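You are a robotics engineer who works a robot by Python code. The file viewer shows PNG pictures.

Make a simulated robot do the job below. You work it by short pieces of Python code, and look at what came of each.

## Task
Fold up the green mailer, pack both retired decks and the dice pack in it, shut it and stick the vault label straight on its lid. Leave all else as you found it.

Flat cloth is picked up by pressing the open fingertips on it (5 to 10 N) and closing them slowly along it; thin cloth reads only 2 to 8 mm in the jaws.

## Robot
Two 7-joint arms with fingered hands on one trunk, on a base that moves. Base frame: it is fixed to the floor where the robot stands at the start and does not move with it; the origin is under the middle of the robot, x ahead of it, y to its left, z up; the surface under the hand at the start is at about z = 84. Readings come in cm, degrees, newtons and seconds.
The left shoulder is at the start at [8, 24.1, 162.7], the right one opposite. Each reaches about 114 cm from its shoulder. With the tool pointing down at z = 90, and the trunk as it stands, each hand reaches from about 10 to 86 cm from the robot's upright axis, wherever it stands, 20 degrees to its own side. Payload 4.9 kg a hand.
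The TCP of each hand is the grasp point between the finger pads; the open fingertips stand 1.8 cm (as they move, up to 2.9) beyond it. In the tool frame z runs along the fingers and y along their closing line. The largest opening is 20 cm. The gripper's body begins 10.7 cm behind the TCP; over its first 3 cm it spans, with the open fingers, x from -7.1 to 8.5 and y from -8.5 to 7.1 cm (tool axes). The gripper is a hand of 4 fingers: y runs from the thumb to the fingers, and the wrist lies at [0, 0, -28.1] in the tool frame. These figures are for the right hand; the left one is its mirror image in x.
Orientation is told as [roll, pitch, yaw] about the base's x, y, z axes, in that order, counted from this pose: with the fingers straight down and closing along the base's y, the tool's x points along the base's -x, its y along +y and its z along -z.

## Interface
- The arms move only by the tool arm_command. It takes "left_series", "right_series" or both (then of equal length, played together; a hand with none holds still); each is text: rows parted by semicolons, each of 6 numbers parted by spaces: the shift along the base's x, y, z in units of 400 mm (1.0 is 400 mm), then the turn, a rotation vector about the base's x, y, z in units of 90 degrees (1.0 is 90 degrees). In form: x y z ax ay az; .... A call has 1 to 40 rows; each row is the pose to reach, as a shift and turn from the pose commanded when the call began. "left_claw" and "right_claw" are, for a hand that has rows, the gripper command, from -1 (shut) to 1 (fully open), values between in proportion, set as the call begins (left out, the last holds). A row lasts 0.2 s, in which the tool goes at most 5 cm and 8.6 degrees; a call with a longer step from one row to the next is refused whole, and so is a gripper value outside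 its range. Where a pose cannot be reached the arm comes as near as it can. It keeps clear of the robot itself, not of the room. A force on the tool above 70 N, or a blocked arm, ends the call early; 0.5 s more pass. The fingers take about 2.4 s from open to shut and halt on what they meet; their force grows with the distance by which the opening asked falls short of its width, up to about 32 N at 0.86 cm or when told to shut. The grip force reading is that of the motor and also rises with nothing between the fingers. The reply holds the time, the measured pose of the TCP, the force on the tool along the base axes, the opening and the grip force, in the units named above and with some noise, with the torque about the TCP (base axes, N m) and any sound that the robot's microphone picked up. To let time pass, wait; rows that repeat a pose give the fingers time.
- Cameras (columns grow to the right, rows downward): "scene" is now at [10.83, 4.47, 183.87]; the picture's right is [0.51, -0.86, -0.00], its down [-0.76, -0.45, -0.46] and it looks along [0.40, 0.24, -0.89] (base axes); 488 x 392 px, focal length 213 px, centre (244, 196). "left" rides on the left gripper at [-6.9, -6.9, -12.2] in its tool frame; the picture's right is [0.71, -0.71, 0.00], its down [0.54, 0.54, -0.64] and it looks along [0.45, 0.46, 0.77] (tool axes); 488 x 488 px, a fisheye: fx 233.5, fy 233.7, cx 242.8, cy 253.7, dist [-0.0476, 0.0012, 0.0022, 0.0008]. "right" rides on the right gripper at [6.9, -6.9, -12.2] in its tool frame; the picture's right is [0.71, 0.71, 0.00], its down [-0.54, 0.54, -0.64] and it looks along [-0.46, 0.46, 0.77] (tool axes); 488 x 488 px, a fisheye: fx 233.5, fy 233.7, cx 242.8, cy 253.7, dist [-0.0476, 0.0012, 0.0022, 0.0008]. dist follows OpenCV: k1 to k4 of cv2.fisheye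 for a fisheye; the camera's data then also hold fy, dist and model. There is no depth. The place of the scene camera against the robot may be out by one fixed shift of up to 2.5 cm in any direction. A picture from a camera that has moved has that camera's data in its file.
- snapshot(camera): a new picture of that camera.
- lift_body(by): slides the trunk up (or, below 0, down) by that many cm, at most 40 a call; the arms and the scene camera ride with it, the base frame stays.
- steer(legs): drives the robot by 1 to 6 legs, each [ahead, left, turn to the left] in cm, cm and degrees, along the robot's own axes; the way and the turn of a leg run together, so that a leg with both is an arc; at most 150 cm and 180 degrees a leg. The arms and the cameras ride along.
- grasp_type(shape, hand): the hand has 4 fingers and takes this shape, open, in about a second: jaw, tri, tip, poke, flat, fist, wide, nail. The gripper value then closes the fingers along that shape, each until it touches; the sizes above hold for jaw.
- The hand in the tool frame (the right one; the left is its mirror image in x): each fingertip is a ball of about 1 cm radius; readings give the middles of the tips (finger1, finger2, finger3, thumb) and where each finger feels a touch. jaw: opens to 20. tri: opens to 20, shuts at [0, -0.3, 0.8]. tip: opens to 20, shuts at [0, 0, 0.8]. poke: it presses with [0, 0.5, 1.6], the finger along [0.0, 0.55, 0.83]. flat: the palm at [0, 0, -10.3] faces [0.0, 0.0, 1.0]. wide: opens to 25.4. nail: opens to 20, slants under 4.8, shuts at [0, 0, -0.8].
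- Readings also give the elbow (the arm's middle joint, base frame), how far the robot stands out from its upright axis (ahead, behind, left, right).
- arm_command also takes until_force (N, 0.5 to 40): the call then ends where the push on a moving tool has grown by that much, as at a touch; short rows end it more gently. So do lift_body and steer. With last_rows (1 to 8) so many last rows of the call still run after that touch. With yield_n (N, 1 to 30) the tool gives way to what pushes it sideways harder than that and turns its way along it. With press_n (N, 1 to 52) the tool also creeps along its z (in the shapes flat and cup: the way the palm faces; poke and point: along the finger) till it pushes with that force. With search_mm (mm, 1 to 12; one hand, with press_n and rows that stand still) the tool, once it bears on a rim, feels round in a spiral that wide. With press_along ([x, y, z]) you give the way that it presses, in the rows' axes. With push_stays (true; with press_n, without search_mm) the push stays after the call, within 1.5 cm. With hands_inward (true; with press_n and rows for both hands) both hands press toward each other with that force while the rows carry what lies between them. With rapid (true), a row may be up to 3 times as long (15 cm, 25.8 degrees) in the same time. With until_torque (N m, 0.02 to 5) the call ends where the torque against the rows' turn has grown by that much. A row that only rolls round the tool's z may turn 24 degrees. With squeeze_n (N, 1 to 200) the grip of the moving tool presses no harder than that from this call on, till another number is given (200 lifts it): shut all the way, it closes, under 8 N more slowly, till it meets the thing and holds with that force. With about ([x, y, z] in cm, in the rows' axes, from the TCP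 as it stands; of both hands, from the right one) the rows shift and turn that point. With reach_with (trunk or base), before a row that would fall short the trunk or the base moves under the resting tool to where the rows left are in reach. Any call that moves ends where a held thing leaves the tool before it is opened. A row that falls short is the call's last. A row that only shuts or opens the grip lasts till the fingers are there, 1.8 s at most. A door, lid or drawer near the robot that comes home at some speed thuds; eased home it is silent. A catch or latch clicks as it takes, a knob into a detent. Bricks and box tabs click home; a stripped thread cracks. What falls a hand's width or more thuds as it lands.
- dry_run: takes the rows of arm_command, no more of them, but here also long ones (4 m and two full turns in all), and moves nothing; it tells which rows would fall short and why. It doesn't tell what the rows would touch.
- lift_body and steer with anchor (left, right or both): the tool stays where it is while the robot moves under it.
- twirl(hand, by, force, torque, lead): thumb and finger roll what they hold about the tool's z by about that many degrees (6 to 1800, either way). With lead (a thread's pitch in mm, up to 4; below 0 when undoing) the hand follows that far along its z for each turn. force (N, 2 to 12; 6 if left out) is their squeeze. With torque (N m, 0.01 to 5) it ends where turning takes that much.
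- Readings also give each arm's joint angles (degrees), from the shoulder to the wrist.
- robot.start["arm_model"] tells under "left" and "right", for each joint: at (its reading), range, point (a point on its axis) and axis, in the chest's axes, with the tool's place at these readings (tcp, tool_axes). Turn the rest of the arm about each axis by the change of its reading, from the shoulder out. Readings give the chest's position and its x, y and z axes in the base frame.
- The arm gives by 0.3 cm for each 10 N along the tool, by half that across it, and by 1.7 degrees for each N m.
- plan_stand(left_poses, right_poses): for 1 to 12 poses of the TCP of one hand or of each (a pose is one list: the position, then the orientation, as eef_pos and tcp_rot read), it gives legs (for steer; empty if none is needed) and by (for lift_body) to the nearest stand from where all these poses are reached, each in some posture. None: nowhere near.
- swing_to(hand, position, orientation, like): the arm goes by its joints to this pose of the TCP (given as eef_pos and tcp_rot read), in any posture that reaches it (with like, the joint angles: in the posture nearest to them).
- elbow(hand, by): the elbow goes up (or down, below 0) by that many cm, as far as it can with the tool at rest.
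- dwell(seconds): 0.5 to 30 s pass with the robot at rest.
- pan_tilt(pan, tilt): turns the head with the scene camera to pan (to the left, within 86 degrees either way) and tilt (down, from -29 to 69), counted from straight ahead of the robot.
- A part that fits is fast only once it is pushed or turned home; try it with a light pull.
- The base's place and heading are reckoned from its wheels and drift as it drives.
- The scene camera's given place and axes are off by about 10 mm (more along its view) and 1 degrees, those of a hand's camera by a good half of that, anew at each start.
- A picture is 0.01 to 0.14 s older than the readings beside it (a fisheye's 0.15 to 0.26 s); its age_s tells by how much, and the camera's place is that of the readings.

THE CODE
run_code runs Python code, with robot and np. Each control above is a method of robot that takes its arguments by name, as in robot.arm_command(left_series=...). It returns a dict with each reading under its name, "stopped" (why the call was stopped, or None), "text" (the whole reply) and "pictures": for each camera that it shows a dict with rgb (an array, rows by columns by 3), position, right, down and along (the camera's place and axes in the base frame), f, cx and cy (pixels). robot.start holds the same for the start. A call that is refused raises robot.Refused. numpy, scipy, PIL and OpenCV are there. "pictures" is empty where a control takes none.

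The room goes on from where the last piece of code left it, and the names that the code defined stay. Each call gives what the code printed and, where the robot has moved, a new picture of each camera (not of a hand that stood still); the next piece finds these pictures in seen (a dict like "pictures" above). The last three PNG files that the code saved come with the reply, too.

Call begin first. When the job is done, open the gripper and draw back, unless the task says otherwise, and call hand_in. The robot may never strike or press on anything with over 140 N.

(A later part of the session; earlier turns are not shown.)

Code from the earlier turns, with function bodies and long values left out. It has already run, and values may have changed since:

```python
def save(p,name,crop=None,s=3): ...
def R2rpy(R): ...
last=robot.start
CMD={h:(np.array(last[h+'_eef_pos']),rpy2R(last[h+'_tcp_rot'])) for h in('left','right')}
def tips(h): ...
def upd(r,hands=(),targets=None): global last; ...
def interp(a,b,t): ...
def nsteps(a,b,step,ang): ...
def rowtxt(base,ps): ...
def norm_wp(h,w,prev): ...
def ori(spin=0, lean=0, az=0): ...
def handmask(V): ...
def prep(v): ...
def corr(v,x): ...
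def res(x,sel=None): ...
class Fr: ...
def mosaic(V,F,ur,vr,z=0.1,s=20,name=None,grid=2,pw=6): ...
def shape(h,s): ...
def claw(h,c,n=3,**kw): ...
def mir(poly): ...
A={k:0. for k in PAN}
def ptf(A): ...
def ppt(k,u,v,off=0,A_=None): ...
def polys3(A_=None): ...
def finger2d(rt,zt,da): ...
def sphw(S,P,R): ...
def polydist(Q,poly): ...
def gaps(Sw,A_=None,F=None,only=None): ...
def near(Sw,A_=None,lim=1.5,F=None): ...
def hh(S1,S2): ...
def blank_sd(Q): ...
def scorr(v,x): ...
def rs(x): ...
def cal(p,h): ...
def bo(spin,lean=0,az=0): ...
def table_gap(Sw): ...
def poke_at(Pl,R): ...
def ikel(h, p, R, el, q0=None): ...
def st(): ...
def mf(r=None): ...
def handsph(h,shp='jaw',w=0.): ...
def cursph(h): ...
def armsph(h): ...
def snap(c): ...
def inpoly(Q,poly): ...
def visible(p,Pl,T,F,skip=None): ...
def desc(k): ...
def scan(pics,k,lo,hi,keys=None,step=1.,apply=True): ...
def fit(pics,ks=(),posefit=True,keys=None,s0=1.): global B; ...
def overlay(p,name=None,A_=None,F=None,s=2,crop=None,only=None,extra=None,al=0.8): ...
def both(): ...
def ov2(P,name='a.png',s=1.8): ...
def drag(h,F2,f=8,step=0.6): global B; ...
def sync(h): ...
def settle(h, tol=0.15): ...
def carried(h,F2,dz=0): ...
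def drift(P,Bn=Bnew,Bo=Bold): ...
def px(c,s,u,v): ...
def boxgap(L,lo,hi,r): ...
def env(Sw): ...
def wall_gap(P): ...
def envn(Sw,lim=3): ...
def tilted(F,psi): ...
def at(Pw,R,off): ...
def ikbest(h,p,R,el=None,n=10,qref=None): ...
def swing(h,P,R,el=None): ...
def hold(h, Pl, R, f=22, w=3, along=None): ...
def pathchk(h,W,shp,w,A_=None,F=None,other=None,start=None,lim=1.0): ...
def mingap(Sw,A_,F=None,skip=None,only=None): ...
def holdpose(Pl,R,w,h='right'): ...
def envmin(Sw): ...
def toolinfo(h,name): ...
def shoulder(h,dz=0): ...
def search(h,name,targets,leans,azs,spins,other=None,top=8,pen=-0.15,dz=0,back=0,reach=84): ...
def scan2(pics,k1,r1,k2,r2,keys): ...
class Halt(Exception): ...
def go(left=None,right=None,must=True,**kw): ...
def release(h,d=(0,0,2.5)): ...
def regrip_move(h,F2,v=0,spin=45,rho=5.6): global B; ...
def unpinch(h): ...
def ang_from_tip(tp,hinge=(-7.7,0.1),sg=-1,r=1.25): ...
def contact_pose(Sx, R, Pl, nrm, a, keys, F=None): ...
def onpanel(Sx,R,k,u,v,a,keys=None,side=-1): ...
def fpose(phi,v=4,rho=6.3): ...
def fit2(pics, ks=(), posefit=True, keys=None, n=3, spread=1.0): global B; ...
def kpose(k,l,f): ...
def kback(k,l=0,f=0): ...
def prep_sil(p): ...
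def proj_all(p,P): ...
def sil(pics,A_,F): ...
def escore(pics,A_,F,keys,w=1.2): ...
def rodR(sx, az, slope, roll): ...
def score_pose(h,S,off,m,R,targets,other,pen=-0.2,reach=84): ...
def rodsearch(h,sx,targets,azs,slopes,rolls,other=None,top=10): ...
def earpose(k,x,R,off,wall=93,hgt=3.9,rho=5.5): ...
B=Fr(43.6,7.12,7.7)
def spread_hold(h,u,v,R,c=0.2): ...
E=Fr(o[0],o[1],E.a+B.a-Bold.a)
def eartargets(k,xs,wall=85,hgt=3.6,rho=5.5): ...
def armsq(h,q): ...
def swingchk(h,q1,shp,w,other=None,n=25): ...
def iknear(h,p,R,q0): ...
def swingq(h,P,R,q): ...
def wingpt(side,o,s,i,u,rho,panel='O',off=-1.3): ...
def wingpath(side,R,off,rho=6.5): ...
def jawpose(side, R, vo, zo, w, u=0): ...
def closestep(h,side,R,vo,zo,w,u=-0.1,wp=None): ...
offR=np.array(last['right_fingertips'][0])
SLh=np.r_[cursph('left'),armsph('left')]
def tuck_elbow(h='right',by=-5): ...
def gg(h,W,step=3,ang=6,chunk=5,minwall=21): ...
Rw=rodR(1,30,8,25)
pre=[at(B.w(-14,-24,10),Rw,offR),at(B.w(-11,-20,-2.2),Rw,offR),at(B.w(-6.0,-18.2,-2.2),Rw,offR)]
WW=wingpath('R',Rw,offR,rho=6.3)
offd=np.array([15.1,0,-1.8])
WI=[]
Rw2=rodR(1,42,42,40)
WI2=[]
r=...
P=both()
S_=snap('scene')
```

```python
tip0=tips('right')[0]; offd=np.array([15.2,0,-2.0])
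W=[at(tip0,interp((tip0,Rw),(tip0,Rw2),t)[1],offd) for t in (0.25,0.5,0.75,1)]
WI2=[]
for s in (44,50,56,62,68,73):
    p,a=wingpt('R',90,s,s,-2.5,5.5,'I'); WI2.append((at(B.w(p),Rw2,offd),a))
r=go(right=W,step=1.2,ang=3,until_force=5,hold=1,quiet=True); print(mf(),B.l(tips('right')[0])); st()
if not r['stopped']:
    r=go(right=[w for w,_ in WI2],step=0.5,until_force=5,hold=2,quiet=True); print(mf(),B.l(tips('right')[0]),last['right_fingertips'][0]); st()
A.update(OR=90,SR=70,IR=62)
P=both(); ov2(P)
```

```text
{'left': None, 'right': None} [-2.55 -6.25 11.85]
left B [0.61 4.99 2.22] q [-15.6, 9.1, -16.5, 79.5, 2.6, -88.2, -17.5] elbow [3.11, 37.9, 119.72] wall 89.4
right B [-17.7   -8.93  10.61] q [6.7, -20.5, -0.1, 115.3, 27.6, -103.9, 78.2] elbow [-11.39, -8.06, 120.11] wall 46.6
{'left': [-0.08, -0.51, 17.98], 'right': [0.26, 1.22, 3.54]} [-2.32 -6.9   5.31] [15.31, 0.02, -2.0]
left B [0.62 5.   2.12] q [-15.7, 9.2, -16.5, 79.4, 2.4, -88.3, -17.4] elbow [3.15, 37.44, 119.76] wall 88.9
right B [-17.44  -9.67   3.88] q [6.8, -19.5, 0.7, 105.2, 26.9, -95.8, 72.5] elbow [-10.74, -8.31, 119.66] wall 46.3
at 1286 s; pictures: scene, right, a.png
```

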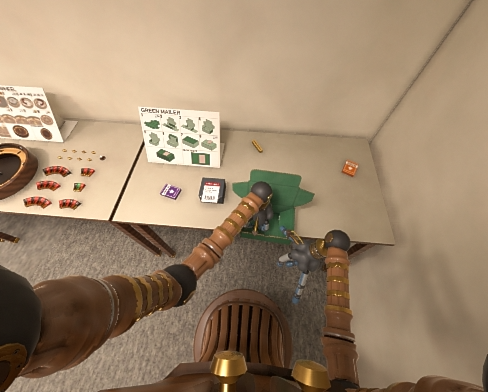

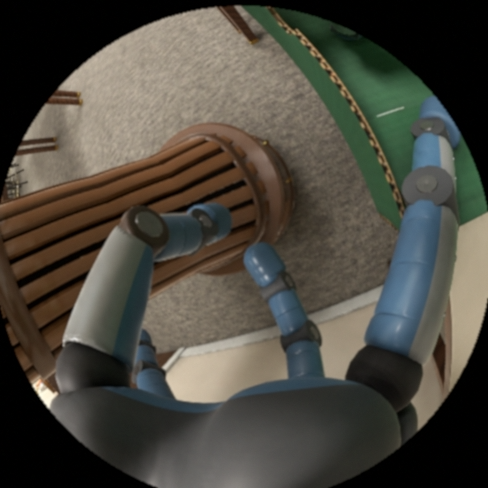

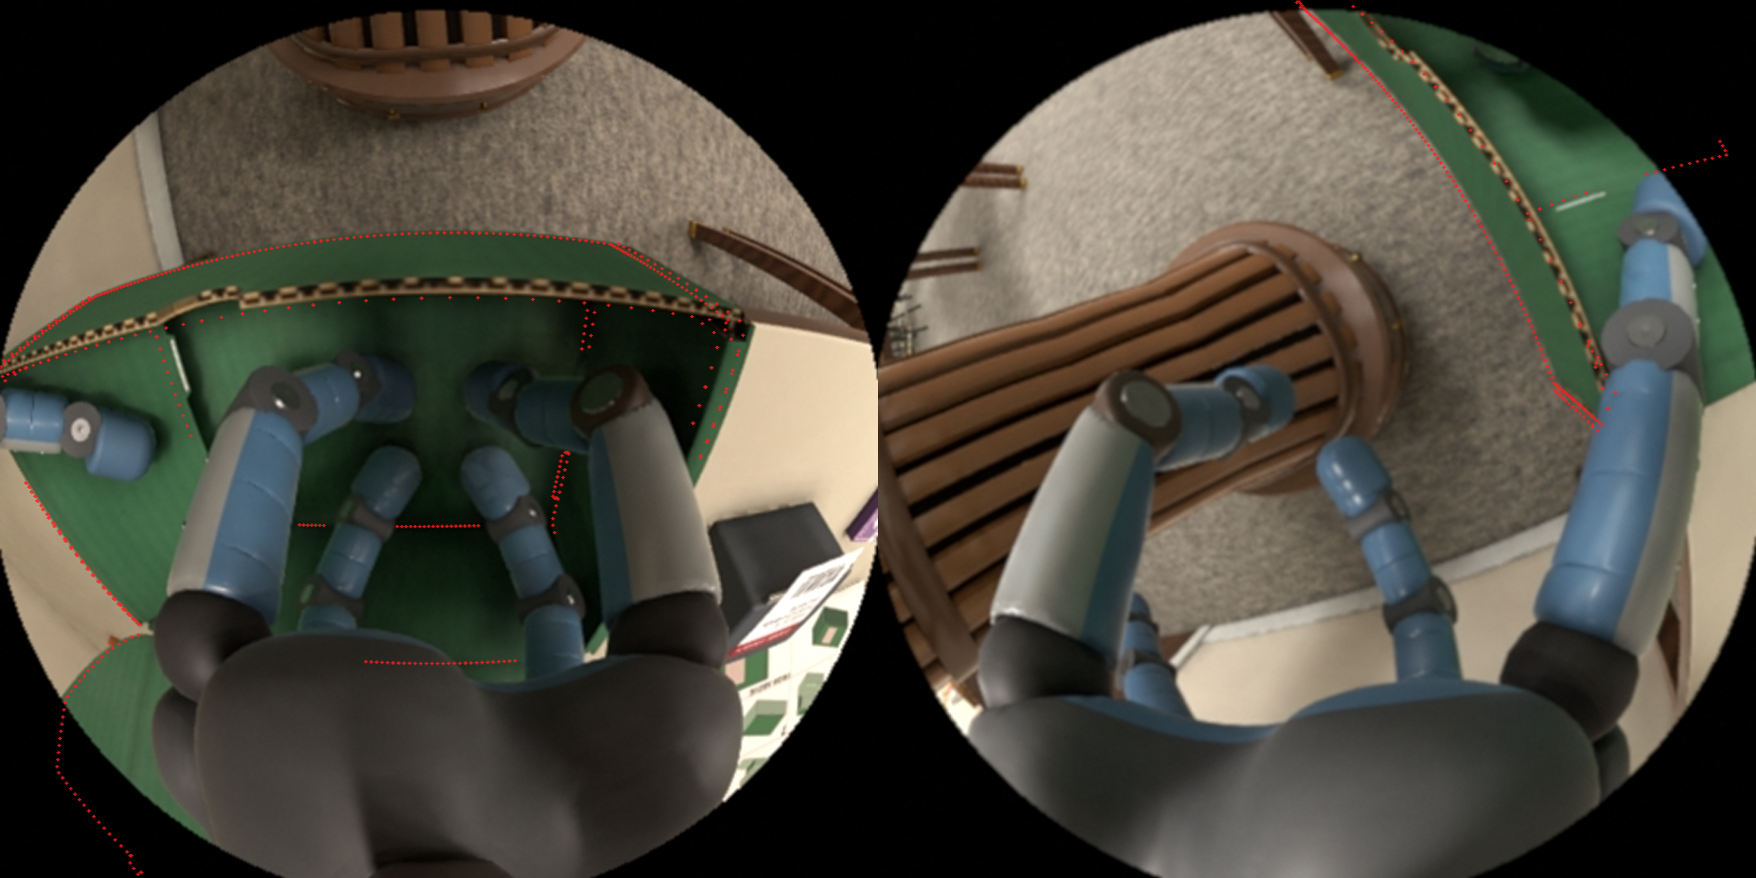

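```python
W=[]
for o,s in ((90,62),(90,54),(90,46),(88,38),(80,33),(70,28),(60,24)):
    p,a=wingpt('R',o,s,s,-2.5,5.5,'I'); W.append(at(B.w(p),Rw2,offd))
go(right=W,step=1.0,hold=2,quiet=True); print(mf()); st()
A.update(OR=69,SR=46,IR=42)
W=[(CMD['right'][0]+B.R@np.array([0,-5,2.]),None),(B.w(-10,-27,17),bo(-90))]
pathchk('right',W,'tip',2,other=SLh,lim=8)
gg('right',W); st()
shape('right','jaw'); claw('right',-0.25,n=12,squeeze_n=200)
Rj2=bo(-45,20,90)
W=[(B.w(-3,-20,18),bo(-45,10,90)),jawpose('R',Rj2,16.3,13,7.5,-0.2)]
pathchk('right',W,'jaw',7.5,other=SLh,lim=4)
gg('right',W); settle('right'); st(); print(B.l(tips('right')).round(1))
P=both(); fit2(P[1:],['OR','SR','IR'],posefit=True,n=3,spread=1); ov2(P)
```

```text
{'left': [-0.5, 0.86, 17.93], 'right': [-0.14, -0.17, 0.21]}
left B [0.59 5.   2.12] q [-15.6, 9.3, -16.5, 79.4, 2.7, -88.4, -17.5] elbow [3.15, 37.44, 119.76] wall 88.9
right B [-17.48 -18.36  12.53] q [10.2, -17.8, 9.8, 115.6, 28.8, -112.6, 68.0] elbow [-9.5, -8.02, 119.33] wall 46.3
{'F': (6.88, 2.9, 0), 'FR': (6.01, 2.9, 0), 'KR': (7.78, 2.9, 0), 'OR': (4.36, 2.9, 0), 'SR': (3.84, 2.9, 0), 'IR': (3.83, 2.9, 0)}
left B [0.49 4.9  2.19] q [-15.6, 9.1, -16.5, 79.5, 2.5, -88.3, -17.4] elbow [3.24, 37.93, 119.56] wall 89.4
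right B [ -9.96 -27.13  17.12] q [-47.6, -22.4, 47.5, 123.4, 17.0, -106.9, 10.6] elbow [-5.1, -21.51, 121.16] wall 32.3
{'SR': (3.58, 22.9, 1), 'IR': (3.23, 2.9, 1), 'lid': (3.27, 10.9, 1), 'DR': (3.37, 10.9, 1), 'T': (3.85, 10.9, 1)}
left B [0.64 4.94 2.29] q [-15.6, 9.0, -16.5, 79.8, 2.5, -88.3, -17.4] elbow [3.2, 37.54, 119.76] wall 89.0
right B [ -0.36 -13.46  14.76] q [-65.2, -6.6, 66.9, 107.7, 26.7, -103.1, -36.5] elbow [3.27, -12.13, 118.33] wall 40.1
[[ -3.7 -10.1  15.2]
 [  3.  -10.1  15.1]
 [  2.9 -16.3  12.8]
 [ -3.7 -16.3  12.9]]
123 [41.49 17.38] 5.9 {'OR': 68.1, 'SR': 53.9, 'IR': 34.8}
120 [41.57 17.54] 5.3 {'OR': 66.7, 'SR': 56.2, 'IR': 33.4}
46 [42.48 17.6 ] 5.6 {'OR': 67.3, 'SR': 46.5, 'IR': 37.9}
at 1308 s; pictures: scene, right, a.png
```

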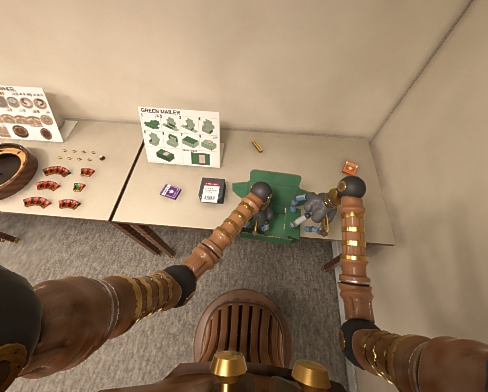

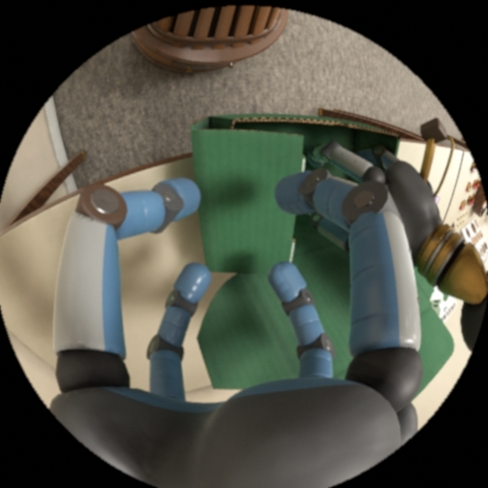

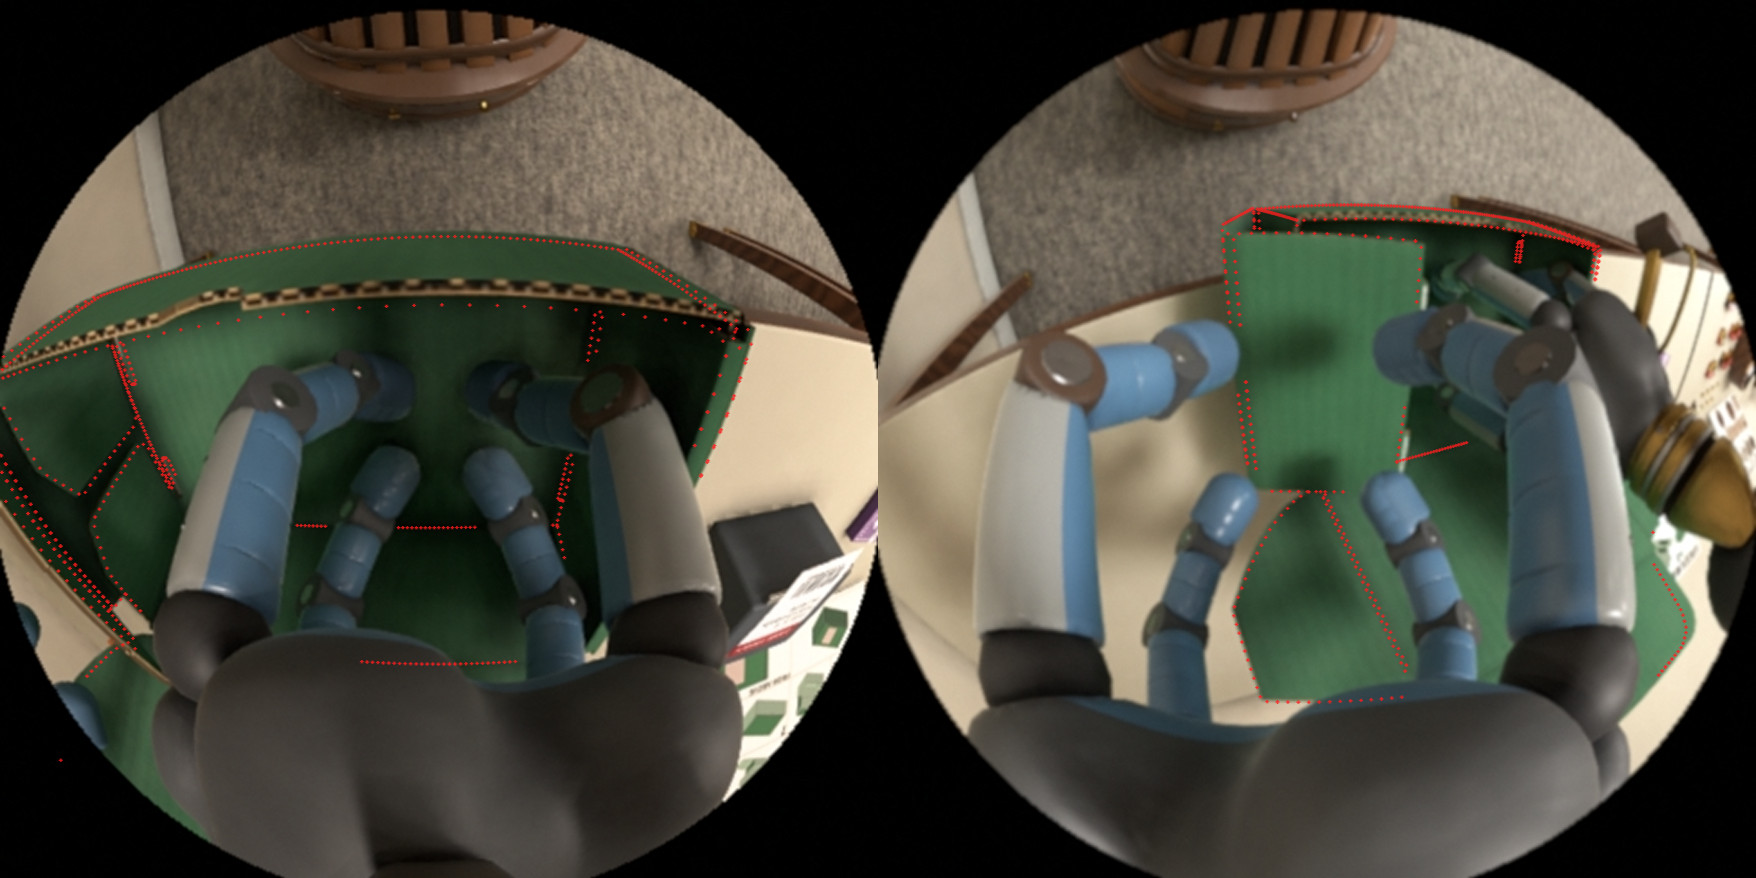

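```python
Rj2=bo(-45,20,90)
W=[jawpose('R',Rj2,vo,zo,7.5,-0.1) for vo,zo in ((16.3,10),(16.0,8.2),(15.3,7.6),(14.2,7.4),(13.2,7.2))]
r=go(right=W,step=0.5,until_force=8,hold=2,quiet=True); print(mf()); print(B.l(tips('right')).round(1).tolist())
if not r['stopped']:
    W=[jawpose('R',bo(-45,l,90),vo,zo,7.5,-0.1) for l,vo,zo in ((20,13.0,6.8),(17,13.0,6.0),(13,13.0,5.0),(10,13.0,4.0),(8,13.0,3.2))]
    print([round(hh(sphw(handsph('right','jaw',7.5),*t),cursph('left')),1) for t in W])
    r=go(right=W,step=0.4,ang=2,until_force=8,hold=2,quiet=True); print(mf()); print(B.l(tips('right')).round(1).tolist())
A.update(OR=89.5,SR=80,IR=62)
P=both(); ov2(P); st()
```

```text
{'left': [-0.17, 0.23, 17.44], 'right': [-0.18, -1.58, 1.25]}
[[-3.4, -6.7, 9.4], [3.3, -6.7, 9.3], [3.3, -13.0, 7.0], [-3.4, -12.8, 7.1]]
[3.8, 3.4, 3.0, 2.7, 2.4]
{'left': [-0.47, -0.7, 19.22], 'right': [0.08, -2.62, 3.26]}
[[-3.4, -6.5, 4.1], [3.3, -6.5, 4.0], [3.3, -13.1, 3.1], [-3.4, -13.0, 3.1]]
left B [0.37 4.57 2.24] q [-15.6, 9.1, -16.5, 79.6, 2.5, -88.1, -17.4] elbow [3.05, 37.37, 119.88] wall 88.8
right B [-0.07 -9.85  4.39] q [-70.3, -4.8, 60.3, 94.9, 11.9, -90.6, -31.0] elbow [3.55, -9.85, 118.42] wall 42.3
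at 1317 s; pictures: scene, right, a.png
```

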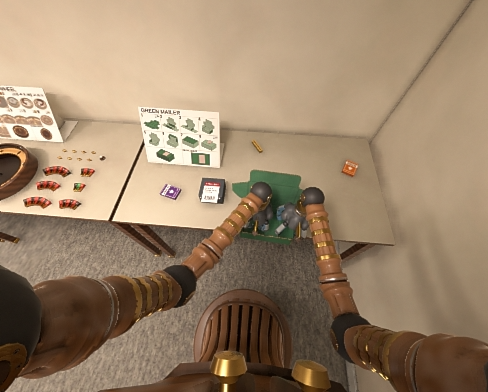

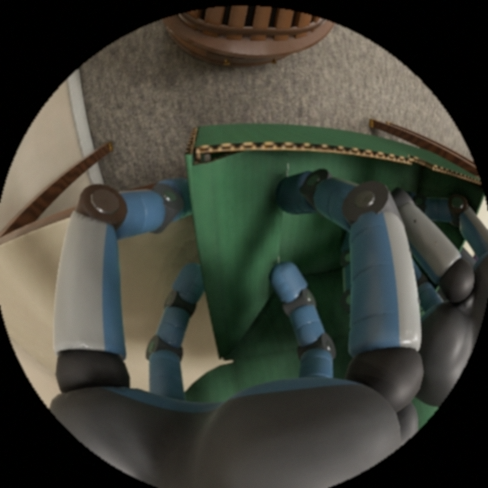

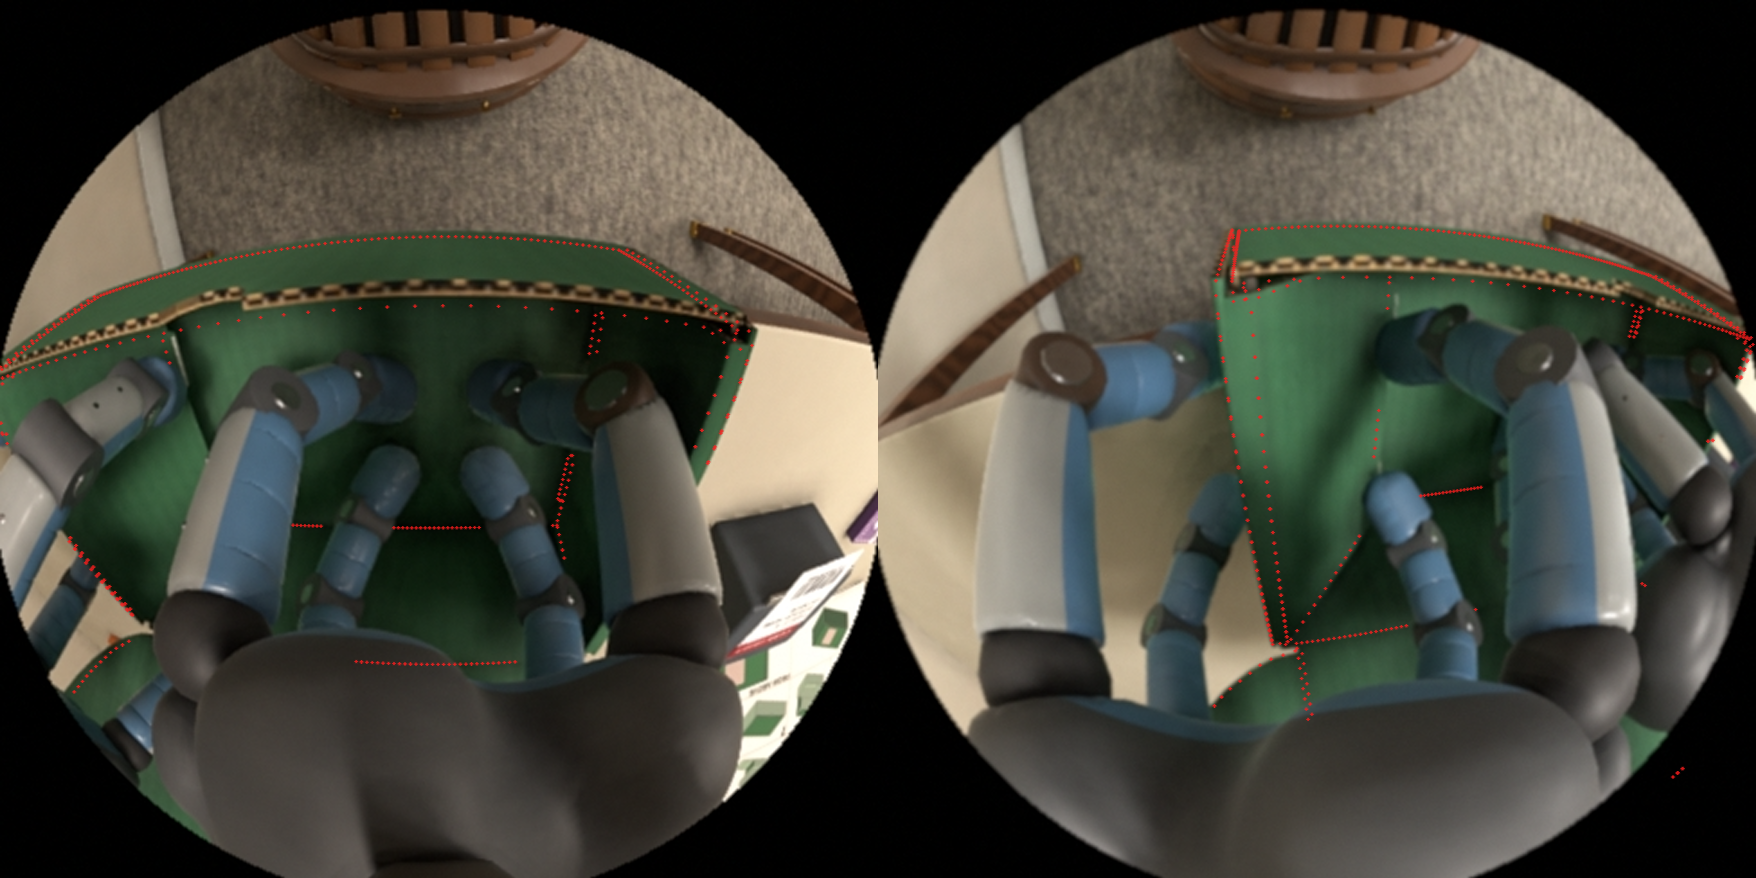

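```python
for w,l in ((6,6),(4.5,5),(3.6,4)):
    r=closestep('right','R',bo(-45,l,90),13.1,3.0,w)
A.update(OR=90,SR=90,IR=86)
P=both(); ov2(P)
```

```text
6 [0.26, -6.34, 3.28] w 6.0 ff 1.5 [[-2.4, -7.6, 3.7], [2.4, -7.6, 3.7], [2.4, -12.8, 3.2], [-2.6, -12.6, 3.1]] None
SOUND ['heard: click, click']
4.5 [-0.35, -7.92, 0.33] w 4.22 ff 6.5 [[-1.0, -9.9, 4.2], [0.7, -10.0, 4.3], [0.8, -12.7, 3.8], [-1.7, -12.6, 3.5]] None
3.6 [0.08, -5.36, 0.48] w 3.73 ff 10.7 [[-0.9, -10.1, 4.0], [0.9, -10.0, 4.1], [0.5, -12.6, 3.8], [-1.5, -12.6, 3.4]] None
at 1321 s; pictures: scene, right, a.png
```

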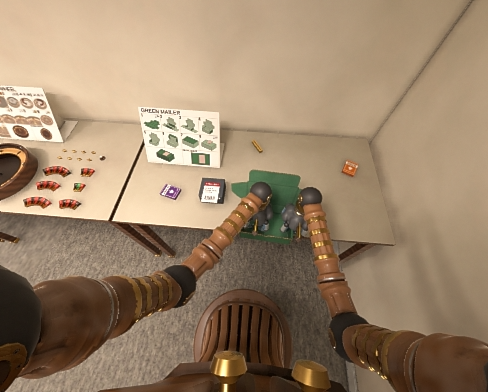

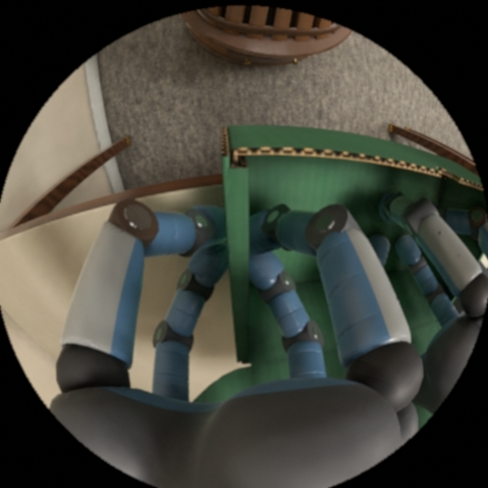

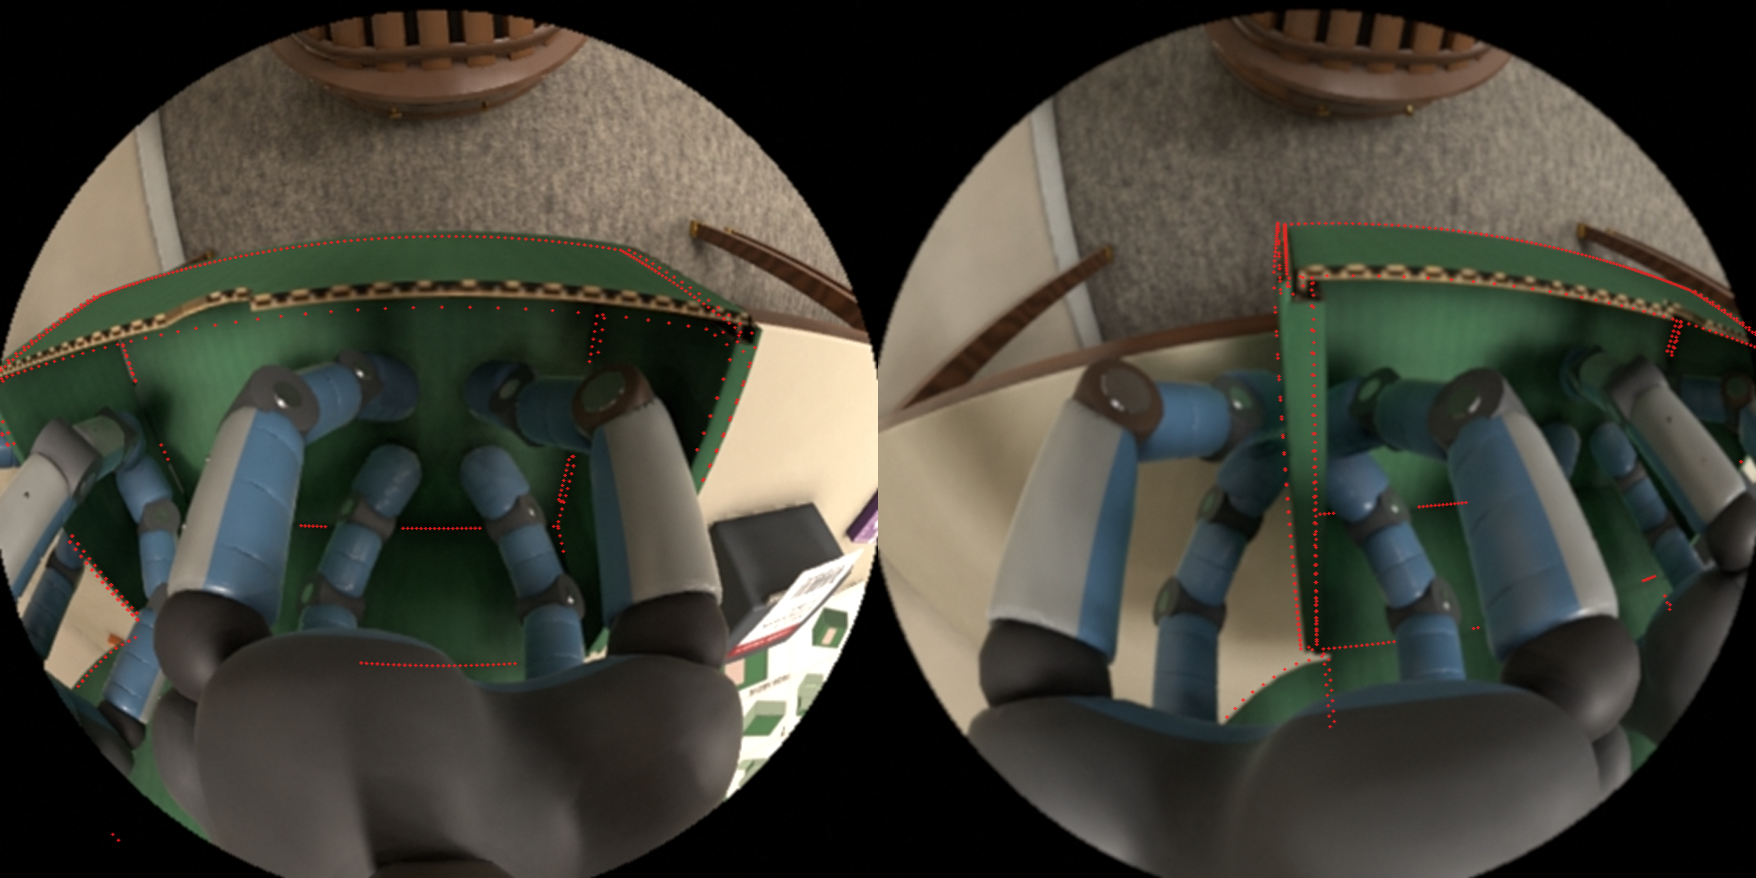

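```python
r=go(right=(B.w(-0.1,-11.6,4.0),bo(-45,4,90)),right_claw=-0.3,step=0.3,hold=6,quiet=True,must=False); print(mf(),B.l(tips('right')).round(1).tolist())
go(right=(B.w(-0.5,-11.8,12),bo(-45)),step=1.5,quiet=True)
gg('right',[(B.w(-2,-19,16),bo(-45))])
release('left',(0,-0.3,1.0))
go(left=(B.w(-0.1,3.0,4),None),step=0.7,quiet=True)
go(left=(B.w(-0.3,3.0,12),None),step=1.5,quiet=True)
go(left=(B.w(-2,5,15),None),step=2,left_claw=0.2,hold=5,quiet=True)
A.update(OR=90,SR=90,IR=90,FR=90,KR=90)
P=both(); fit2(P,['F','K','lid'],posefit=True,n=3); ov2(P); save(P[0],'b.png',crop=(50,110,350,340),s=4); st()
```

```text
{'left': [0.06, 1.49, 18.39], 'right': [0.06, 0.19, 0.22]} [[-3.3, -8.3, 3.2], [2.9, -8.3, 3.3], [3.0, -14.6, 2.9], [-3.4, -14.4, 2.8]]
742 [41.47 17.62] 6.3 {'F': 89.9, 'K': 87.9, 'lid': -2.8}
740 [41.5  17.63] 6.3 {'F': 89.8, 'K': 88.5, 'lid': -3.1}
743 [41.45 17.66] 6.2 {'F': 90.2, 'K': 87.8, 'lid': -2.1}
left B [-1.94  4.62 15.03] q [-15.4, 6.4, -16.5, 100.6, 1.7, -106.8, -17.0] elbow [1.31, 37.87, 119.18] wall 89.6
right B [ -2.35 -19.35  16.29] q [-69.0, -10.4, 62.3, 114.0, 9.4, -108.9, -31.0] elbow [3.04, -14.62, 118.7] wall 37.7
at 1333 s; pictures: scene, right, left, a.png, b.png
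```

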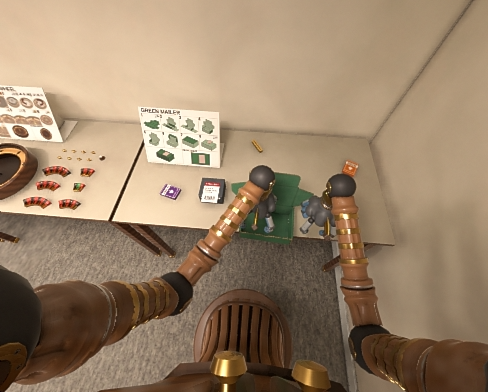

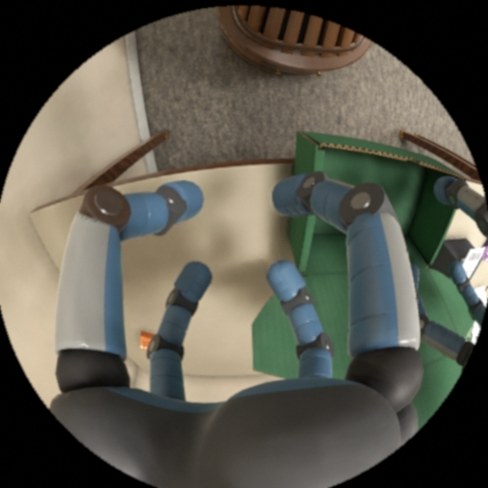

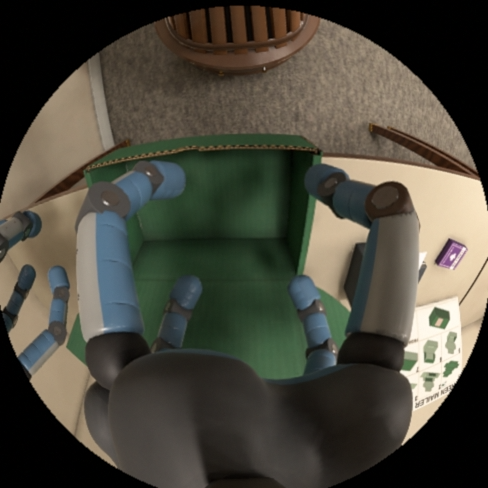

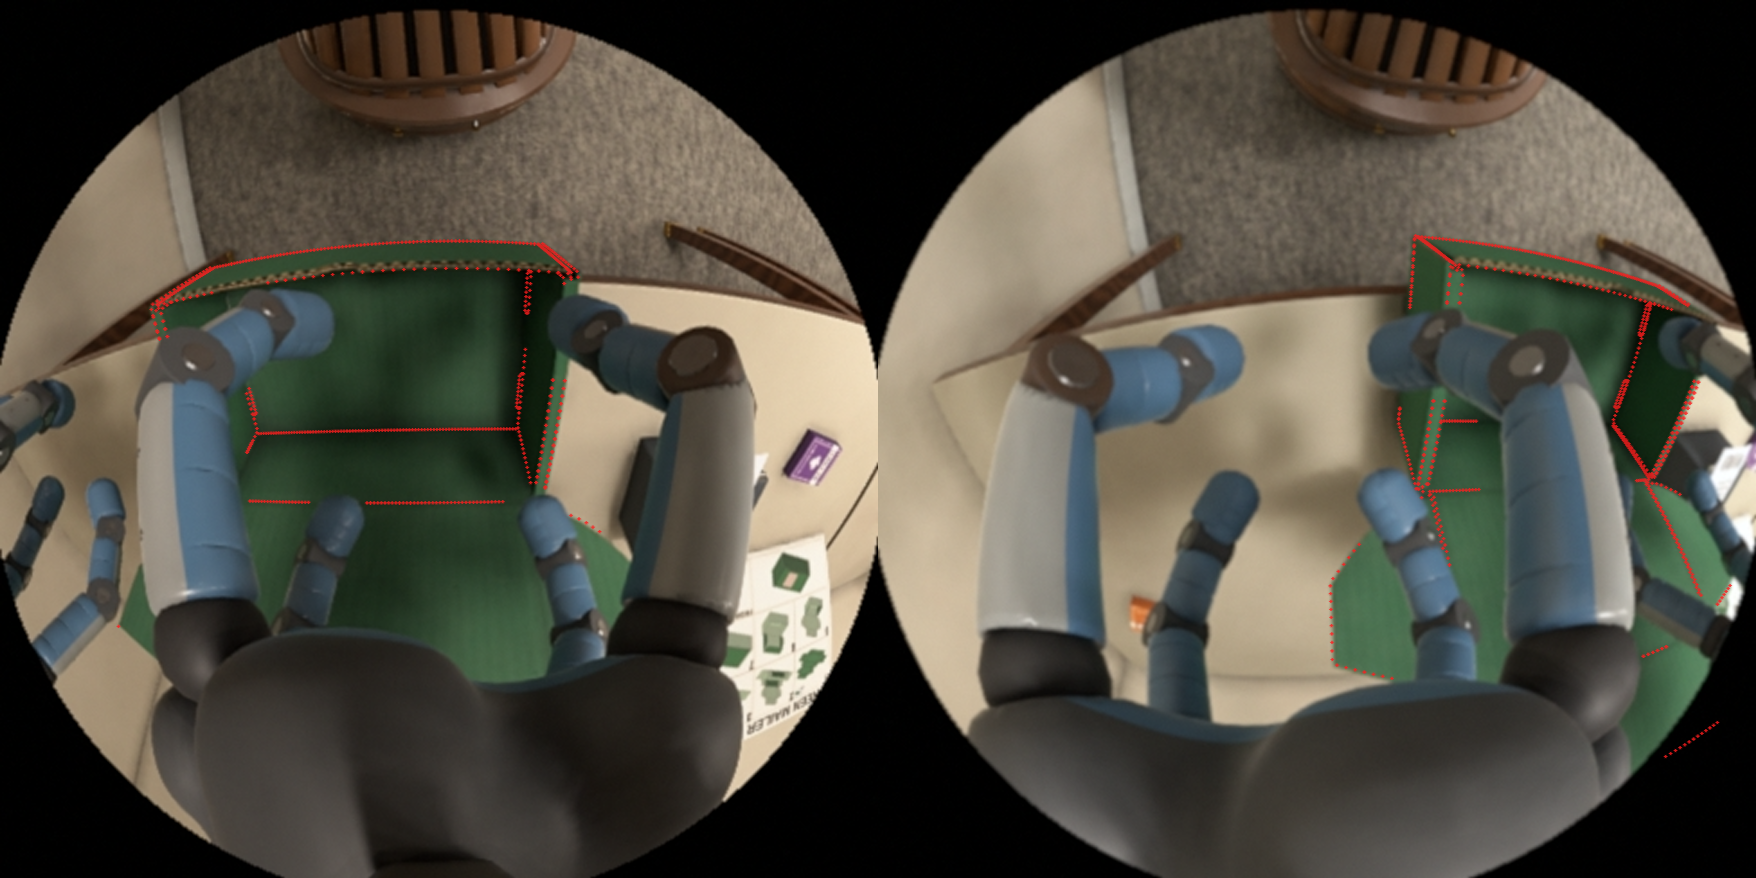

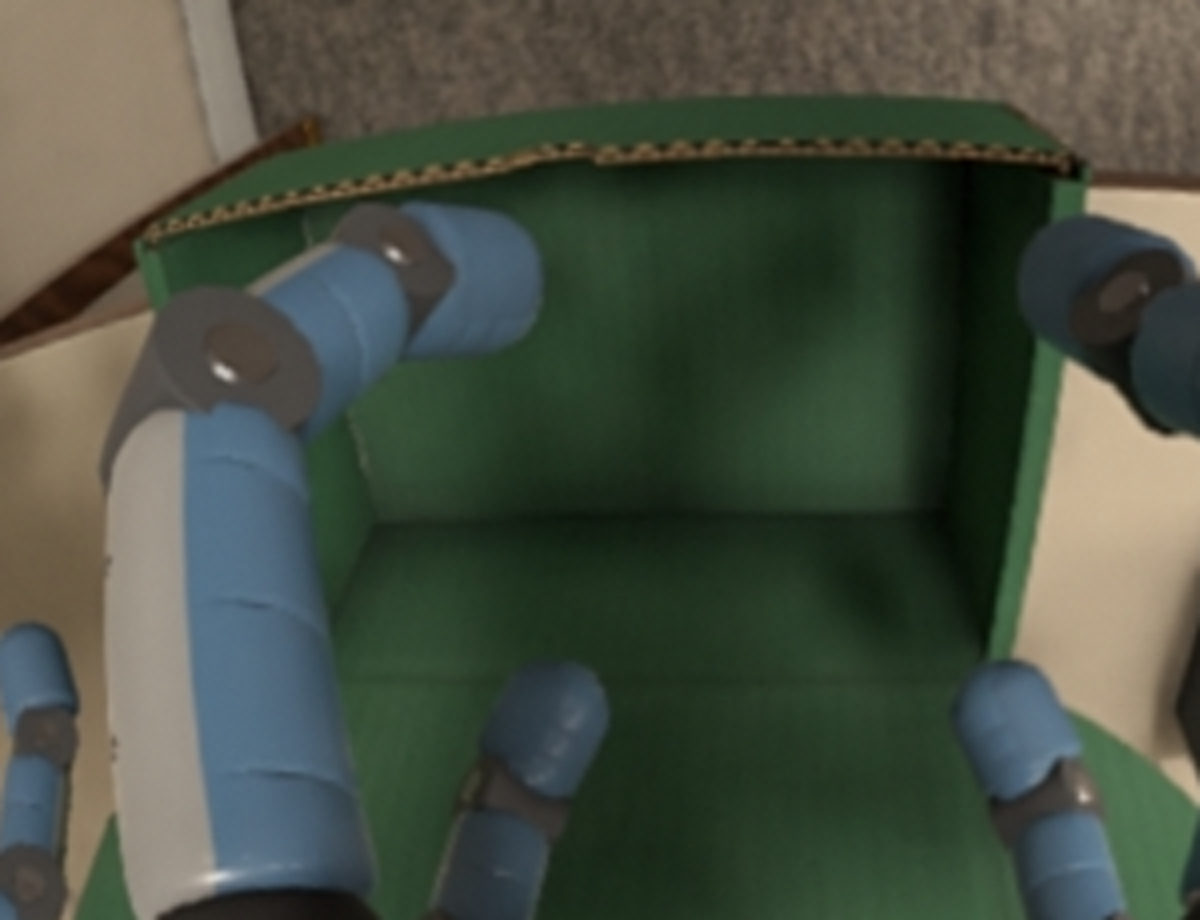

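```python
print([l for l in last['text'].split('\n') if 'stands out' in l or 'robot x' in l])
gg('right',[(E.w(0,-24,17),bo(-45))]); st()
B2=Fr(*E.w(14.5,7,0)[:2],E.a)
A['F']=90
Rg=regrip_move('left',B2,v=0,spin=-135); st()
unpinch('left')
go(left=(B.w(-4,8,16),bo(-135)),step=2.5,quiet=True)
gg('right',[(B.w(-4,-20,16),bo(-45))]); st()
P=both(); fit2(P,['F','K','lid'],n=4,spread=1.5); ov2(P); print(E.l(B.w(0,0,0)))
```

```text
['robot x, y, heading: [-11.69, 14.75, 9.4]', 'stands out: [59.9, 30.0, 33.6, 37.9]']
left B [-1.92  4.58 15.03] q [-15.3, 6.3, -16.4, 100.6, 1.8, -106.8, -17.1] elbow [1.31, 37.87, 119.18] wall 89.6
right B [ -1.34 -40.5   16.81] q [-77.4, -16.3, 93.0, 107.6, 17.0, -107.9, -52.0] elbow [3.88, -20.41, 120.25] wall 31.8
grip 0.51 11.6
left B [-7.72  0.31  6.48] q [-25.9, 21.5, -20.5, 69.3, 7.4, -89.0, 0.7] elbow [10.91, 32.69, 123.02] wall 82.9
right B [-14.53 -30.73  17.  ] q [-77.1, -16.3, 92.7, 107.7, 16.9, -107.9, -52.1] elbow [3.9, -20.49, 120.5] wall 31.7
elbow [16.39, -31.05, 127.98] 19.1 [-106.3, -38.5, 87.0, 98.6, 38.3, -95.0, -21.3]
left B [-4.01  8.31 15.93] q [-17.6, 19.2, -18.2, 85.7, 6.2, -103.4, -8.0] elbow [10.46, 36.13, 122.36] wall 86.3
right B [ -4.35 -20.1   16.1 ] q [-106.3, -38.5, 87.0, 98.6, 38.3, -95.0, -21.3] elbow [16.39, -31.05, 127.98] wall 19.1
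810 [53.26 10.14] 11.1 {'F': 90.0, 'K': 87.8, 'lid': -1.4}
811 [53.27 10.12] 11.2 {'F': 89.8, 'K': 88.4, 'lid': -2.8}
809 [53.22 10.16] 11.0 {'F': 90.3, 'K': 88.3, 'lid': -3.6}
816 [53.22 10.12] 11.2 {'F': 90.3, 'K': 88.1, 'lid': -2.5}
[14.46  7.05  0.  ]
at 1361 s; pictures: scene, right, left, a.png
```

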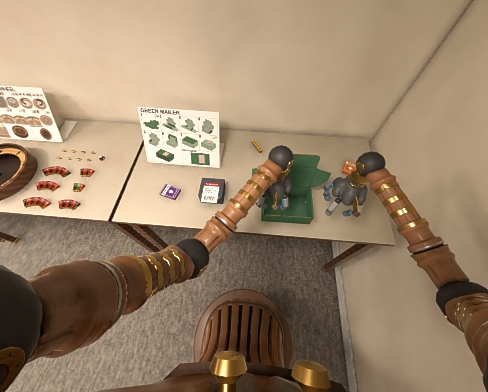

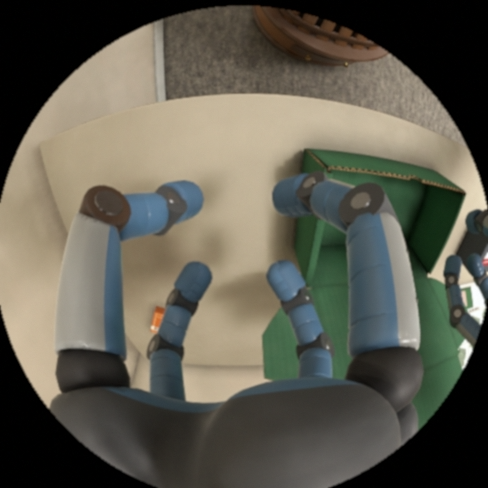

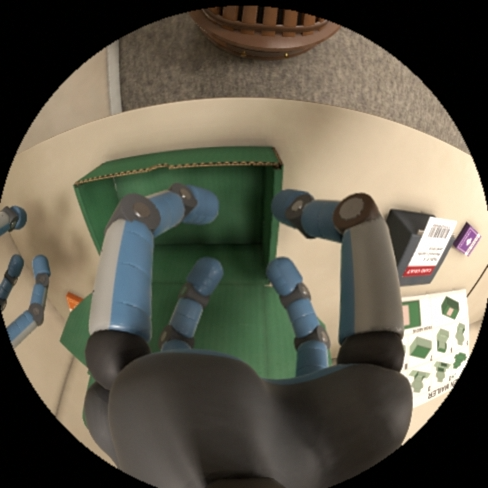

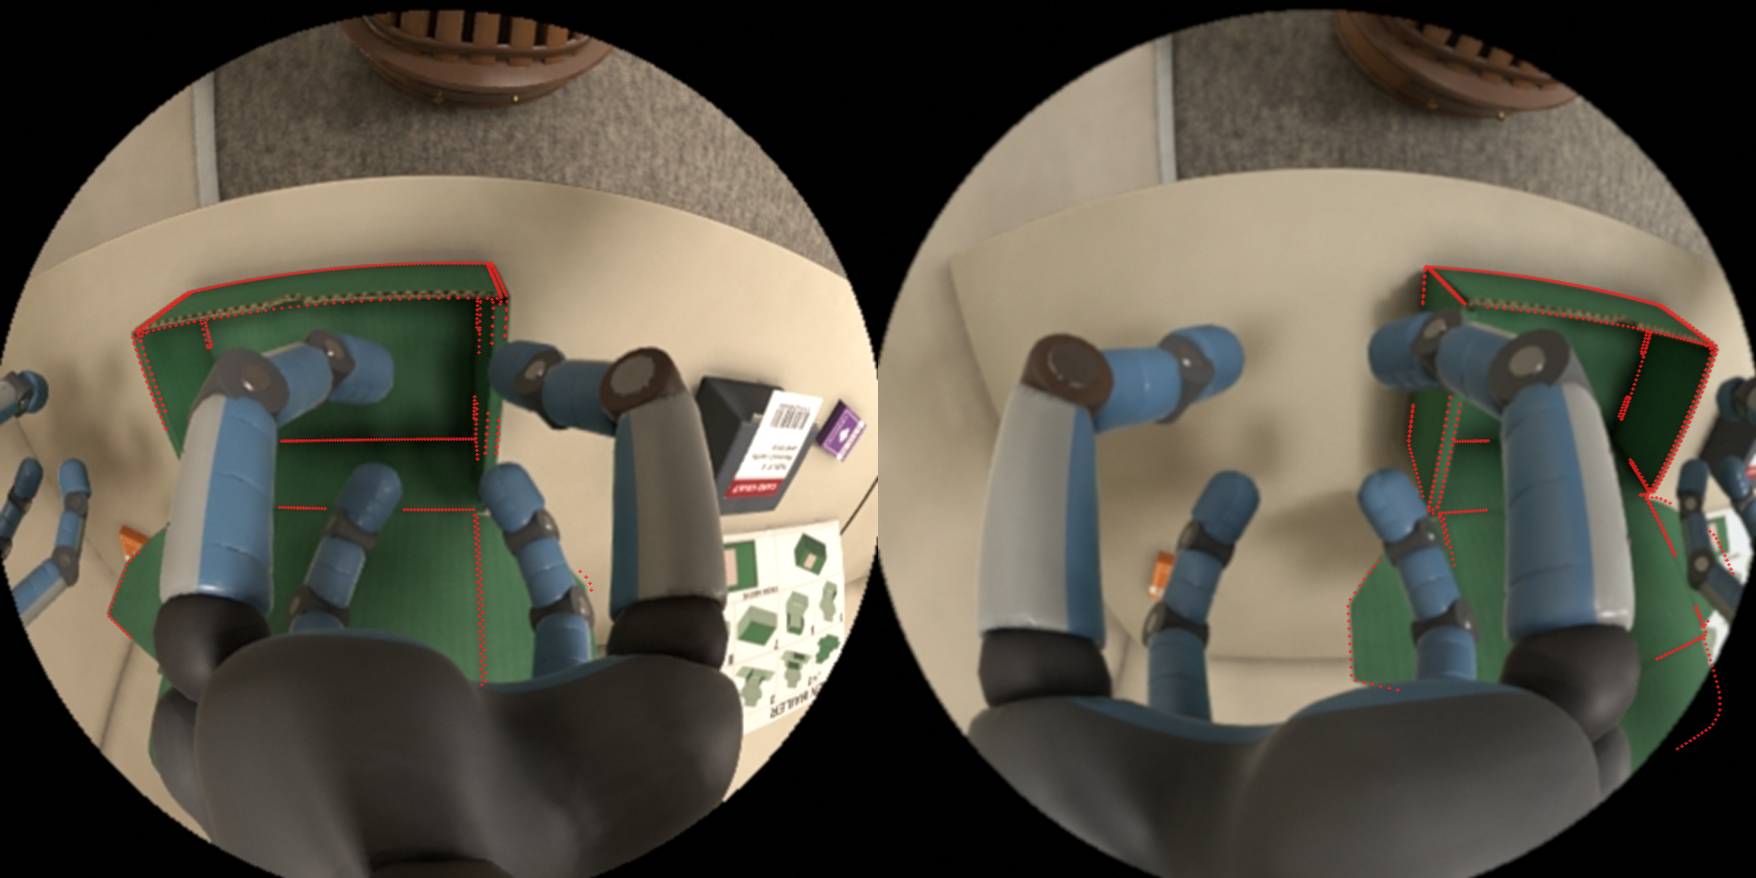

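```python
OL_=np.r_[cursph('left'),armsph('left')]
tgt=(B.w(-2,-24,17),bo(-45))
for q0 in ([0,20,0,90,0,-105,-60],[-20,20,50,90,-20,-105,-80],[20,20,-20,90,10,-105,-50]):
    q,e,pts=iknear('right',*tgt,q0); print(q.round(),e,pts[3].round(),swingchk('right',q,'jaw',7,OL_))
def pl(P,R): return [float(x) for x in P]+[float(x) for x in R2rpy(R)]
print(E.l(np.array([[91,35,84],[88,-21,84],[47.5,68,84]])))
print(robot.plan_stand(left_poses=[pl([91,35,85.5],ori(-90)),pl([91,35,100],ori(-90))],right_poses=[pl([88,-21,85.5],ori(-57)),pl([88,-21,100],ori(-57))])['text'])
```

```text
[  10.   15.    7.   93.   -2. -107.  -64.] 0.0 [ 16.  -9. 121.] ({'pan': (-1.2, 0, np.float64(0.79)), 'table': (0.9, 22.7, np.float64(0.62)), 'rwall': (12.5, 70.0, np.float64(0.0)), 'other': (7.7, 0, np.float64(0.71))}, np.float64(27.1))
[ -24.   20.   51.   93.  -16. -105.  -76.] 0.0 [ 17.  -1. 122.] ({'pan': (-1.1, 0, np.float64(0.71)), 'table': (1.9, 22.9, np.float64(0.5)), 'rwall': (12.5, 70.0, np.float64(0.0)), 'other': (12.7, 0, np.float64(0.67))}, np.float64(18.8))
[  29.   15.  -17.   93.    4. -107.  -58.] 0.0 [ 15. -12. 121.] ({'pan': (-1.2, 0, np.float64(0.79)), 'table': (1.1, 22.4, np.float64(0.62)), 'rwall': (12.5, 70.0, np.float64(0.0)), 'other': (4.0, 0, np.float64(0.71))}, np.float64(31.3))
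[[ 56.    24.95   0.  ]
 [ 43.27 -29.67   0.  ]
 [ 18.94  65.04   0.  ]]
legs: [[37.5, 0.0, 0.0]]
by: -20.0
at 1361 s; pictures: scene
```

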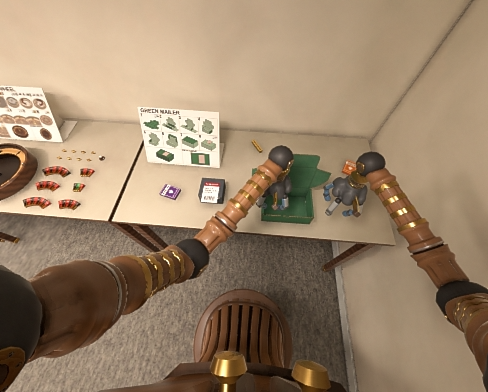

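```python
gg('right',[(E.w(-6,-16,17),bo(-45))],chunk=2); tuck_elbow(by=-10); st()
tgt=(E.w(6,-20,20),bo(-45))
for q0 in ([0,20,0,90,0,-105,-60],[-20,20,50,90,-20,-105,-80]):
    q,e,pts=iknear('right',*tgt,q0); print(q.round(),e,pts[3].round(),swingchk('right',q,'jaw',7,OL_))
```

```text
elbow [7.65, -24.33, 121.98] 27.3 [-91.9, -23.4, 88.3, 106.1, 24.1, -104.1, -35.6]
!! off target right 0.61 0.6
elbow [-3.68, -15.1, 119.28] 38.4 [-30.1, -14.0, 44.6, 119.8, 10.2, -109.4, -56.5]
left B [-3.8   8.28 15.95] q [-17.7, 19.4, -18.2, 85.4, 6.2, -103.3, -8.0] elbow [10.58, 35.92, 122.6] wall 86.1
right B [-21.45 -22.79  16.87] q [-30.1, -14.0, 44.6, 119.8, 10.2, -109.4, -56.5] elbow [-3.68, -15.1, 119.28] wall 38.4
[  12.    9.   10.  104.   -2. -113.  -69.] 0.0 [ 11.  -9. 120.] ({'pan': (9.4, 0, np.float64(0.5)), 'table': (13.9, 22.9, np.float64(0.29))}, np.float64(4.3))
[ -24.   13.   52.  104.  -11. -112.  -78.] 0.0 [ 13.  -4. 120.] ({'pan': (12.5, 0, np.float64(0.29))}, np.float64(0.8))
at 1366 s; pictures: scene, right
```

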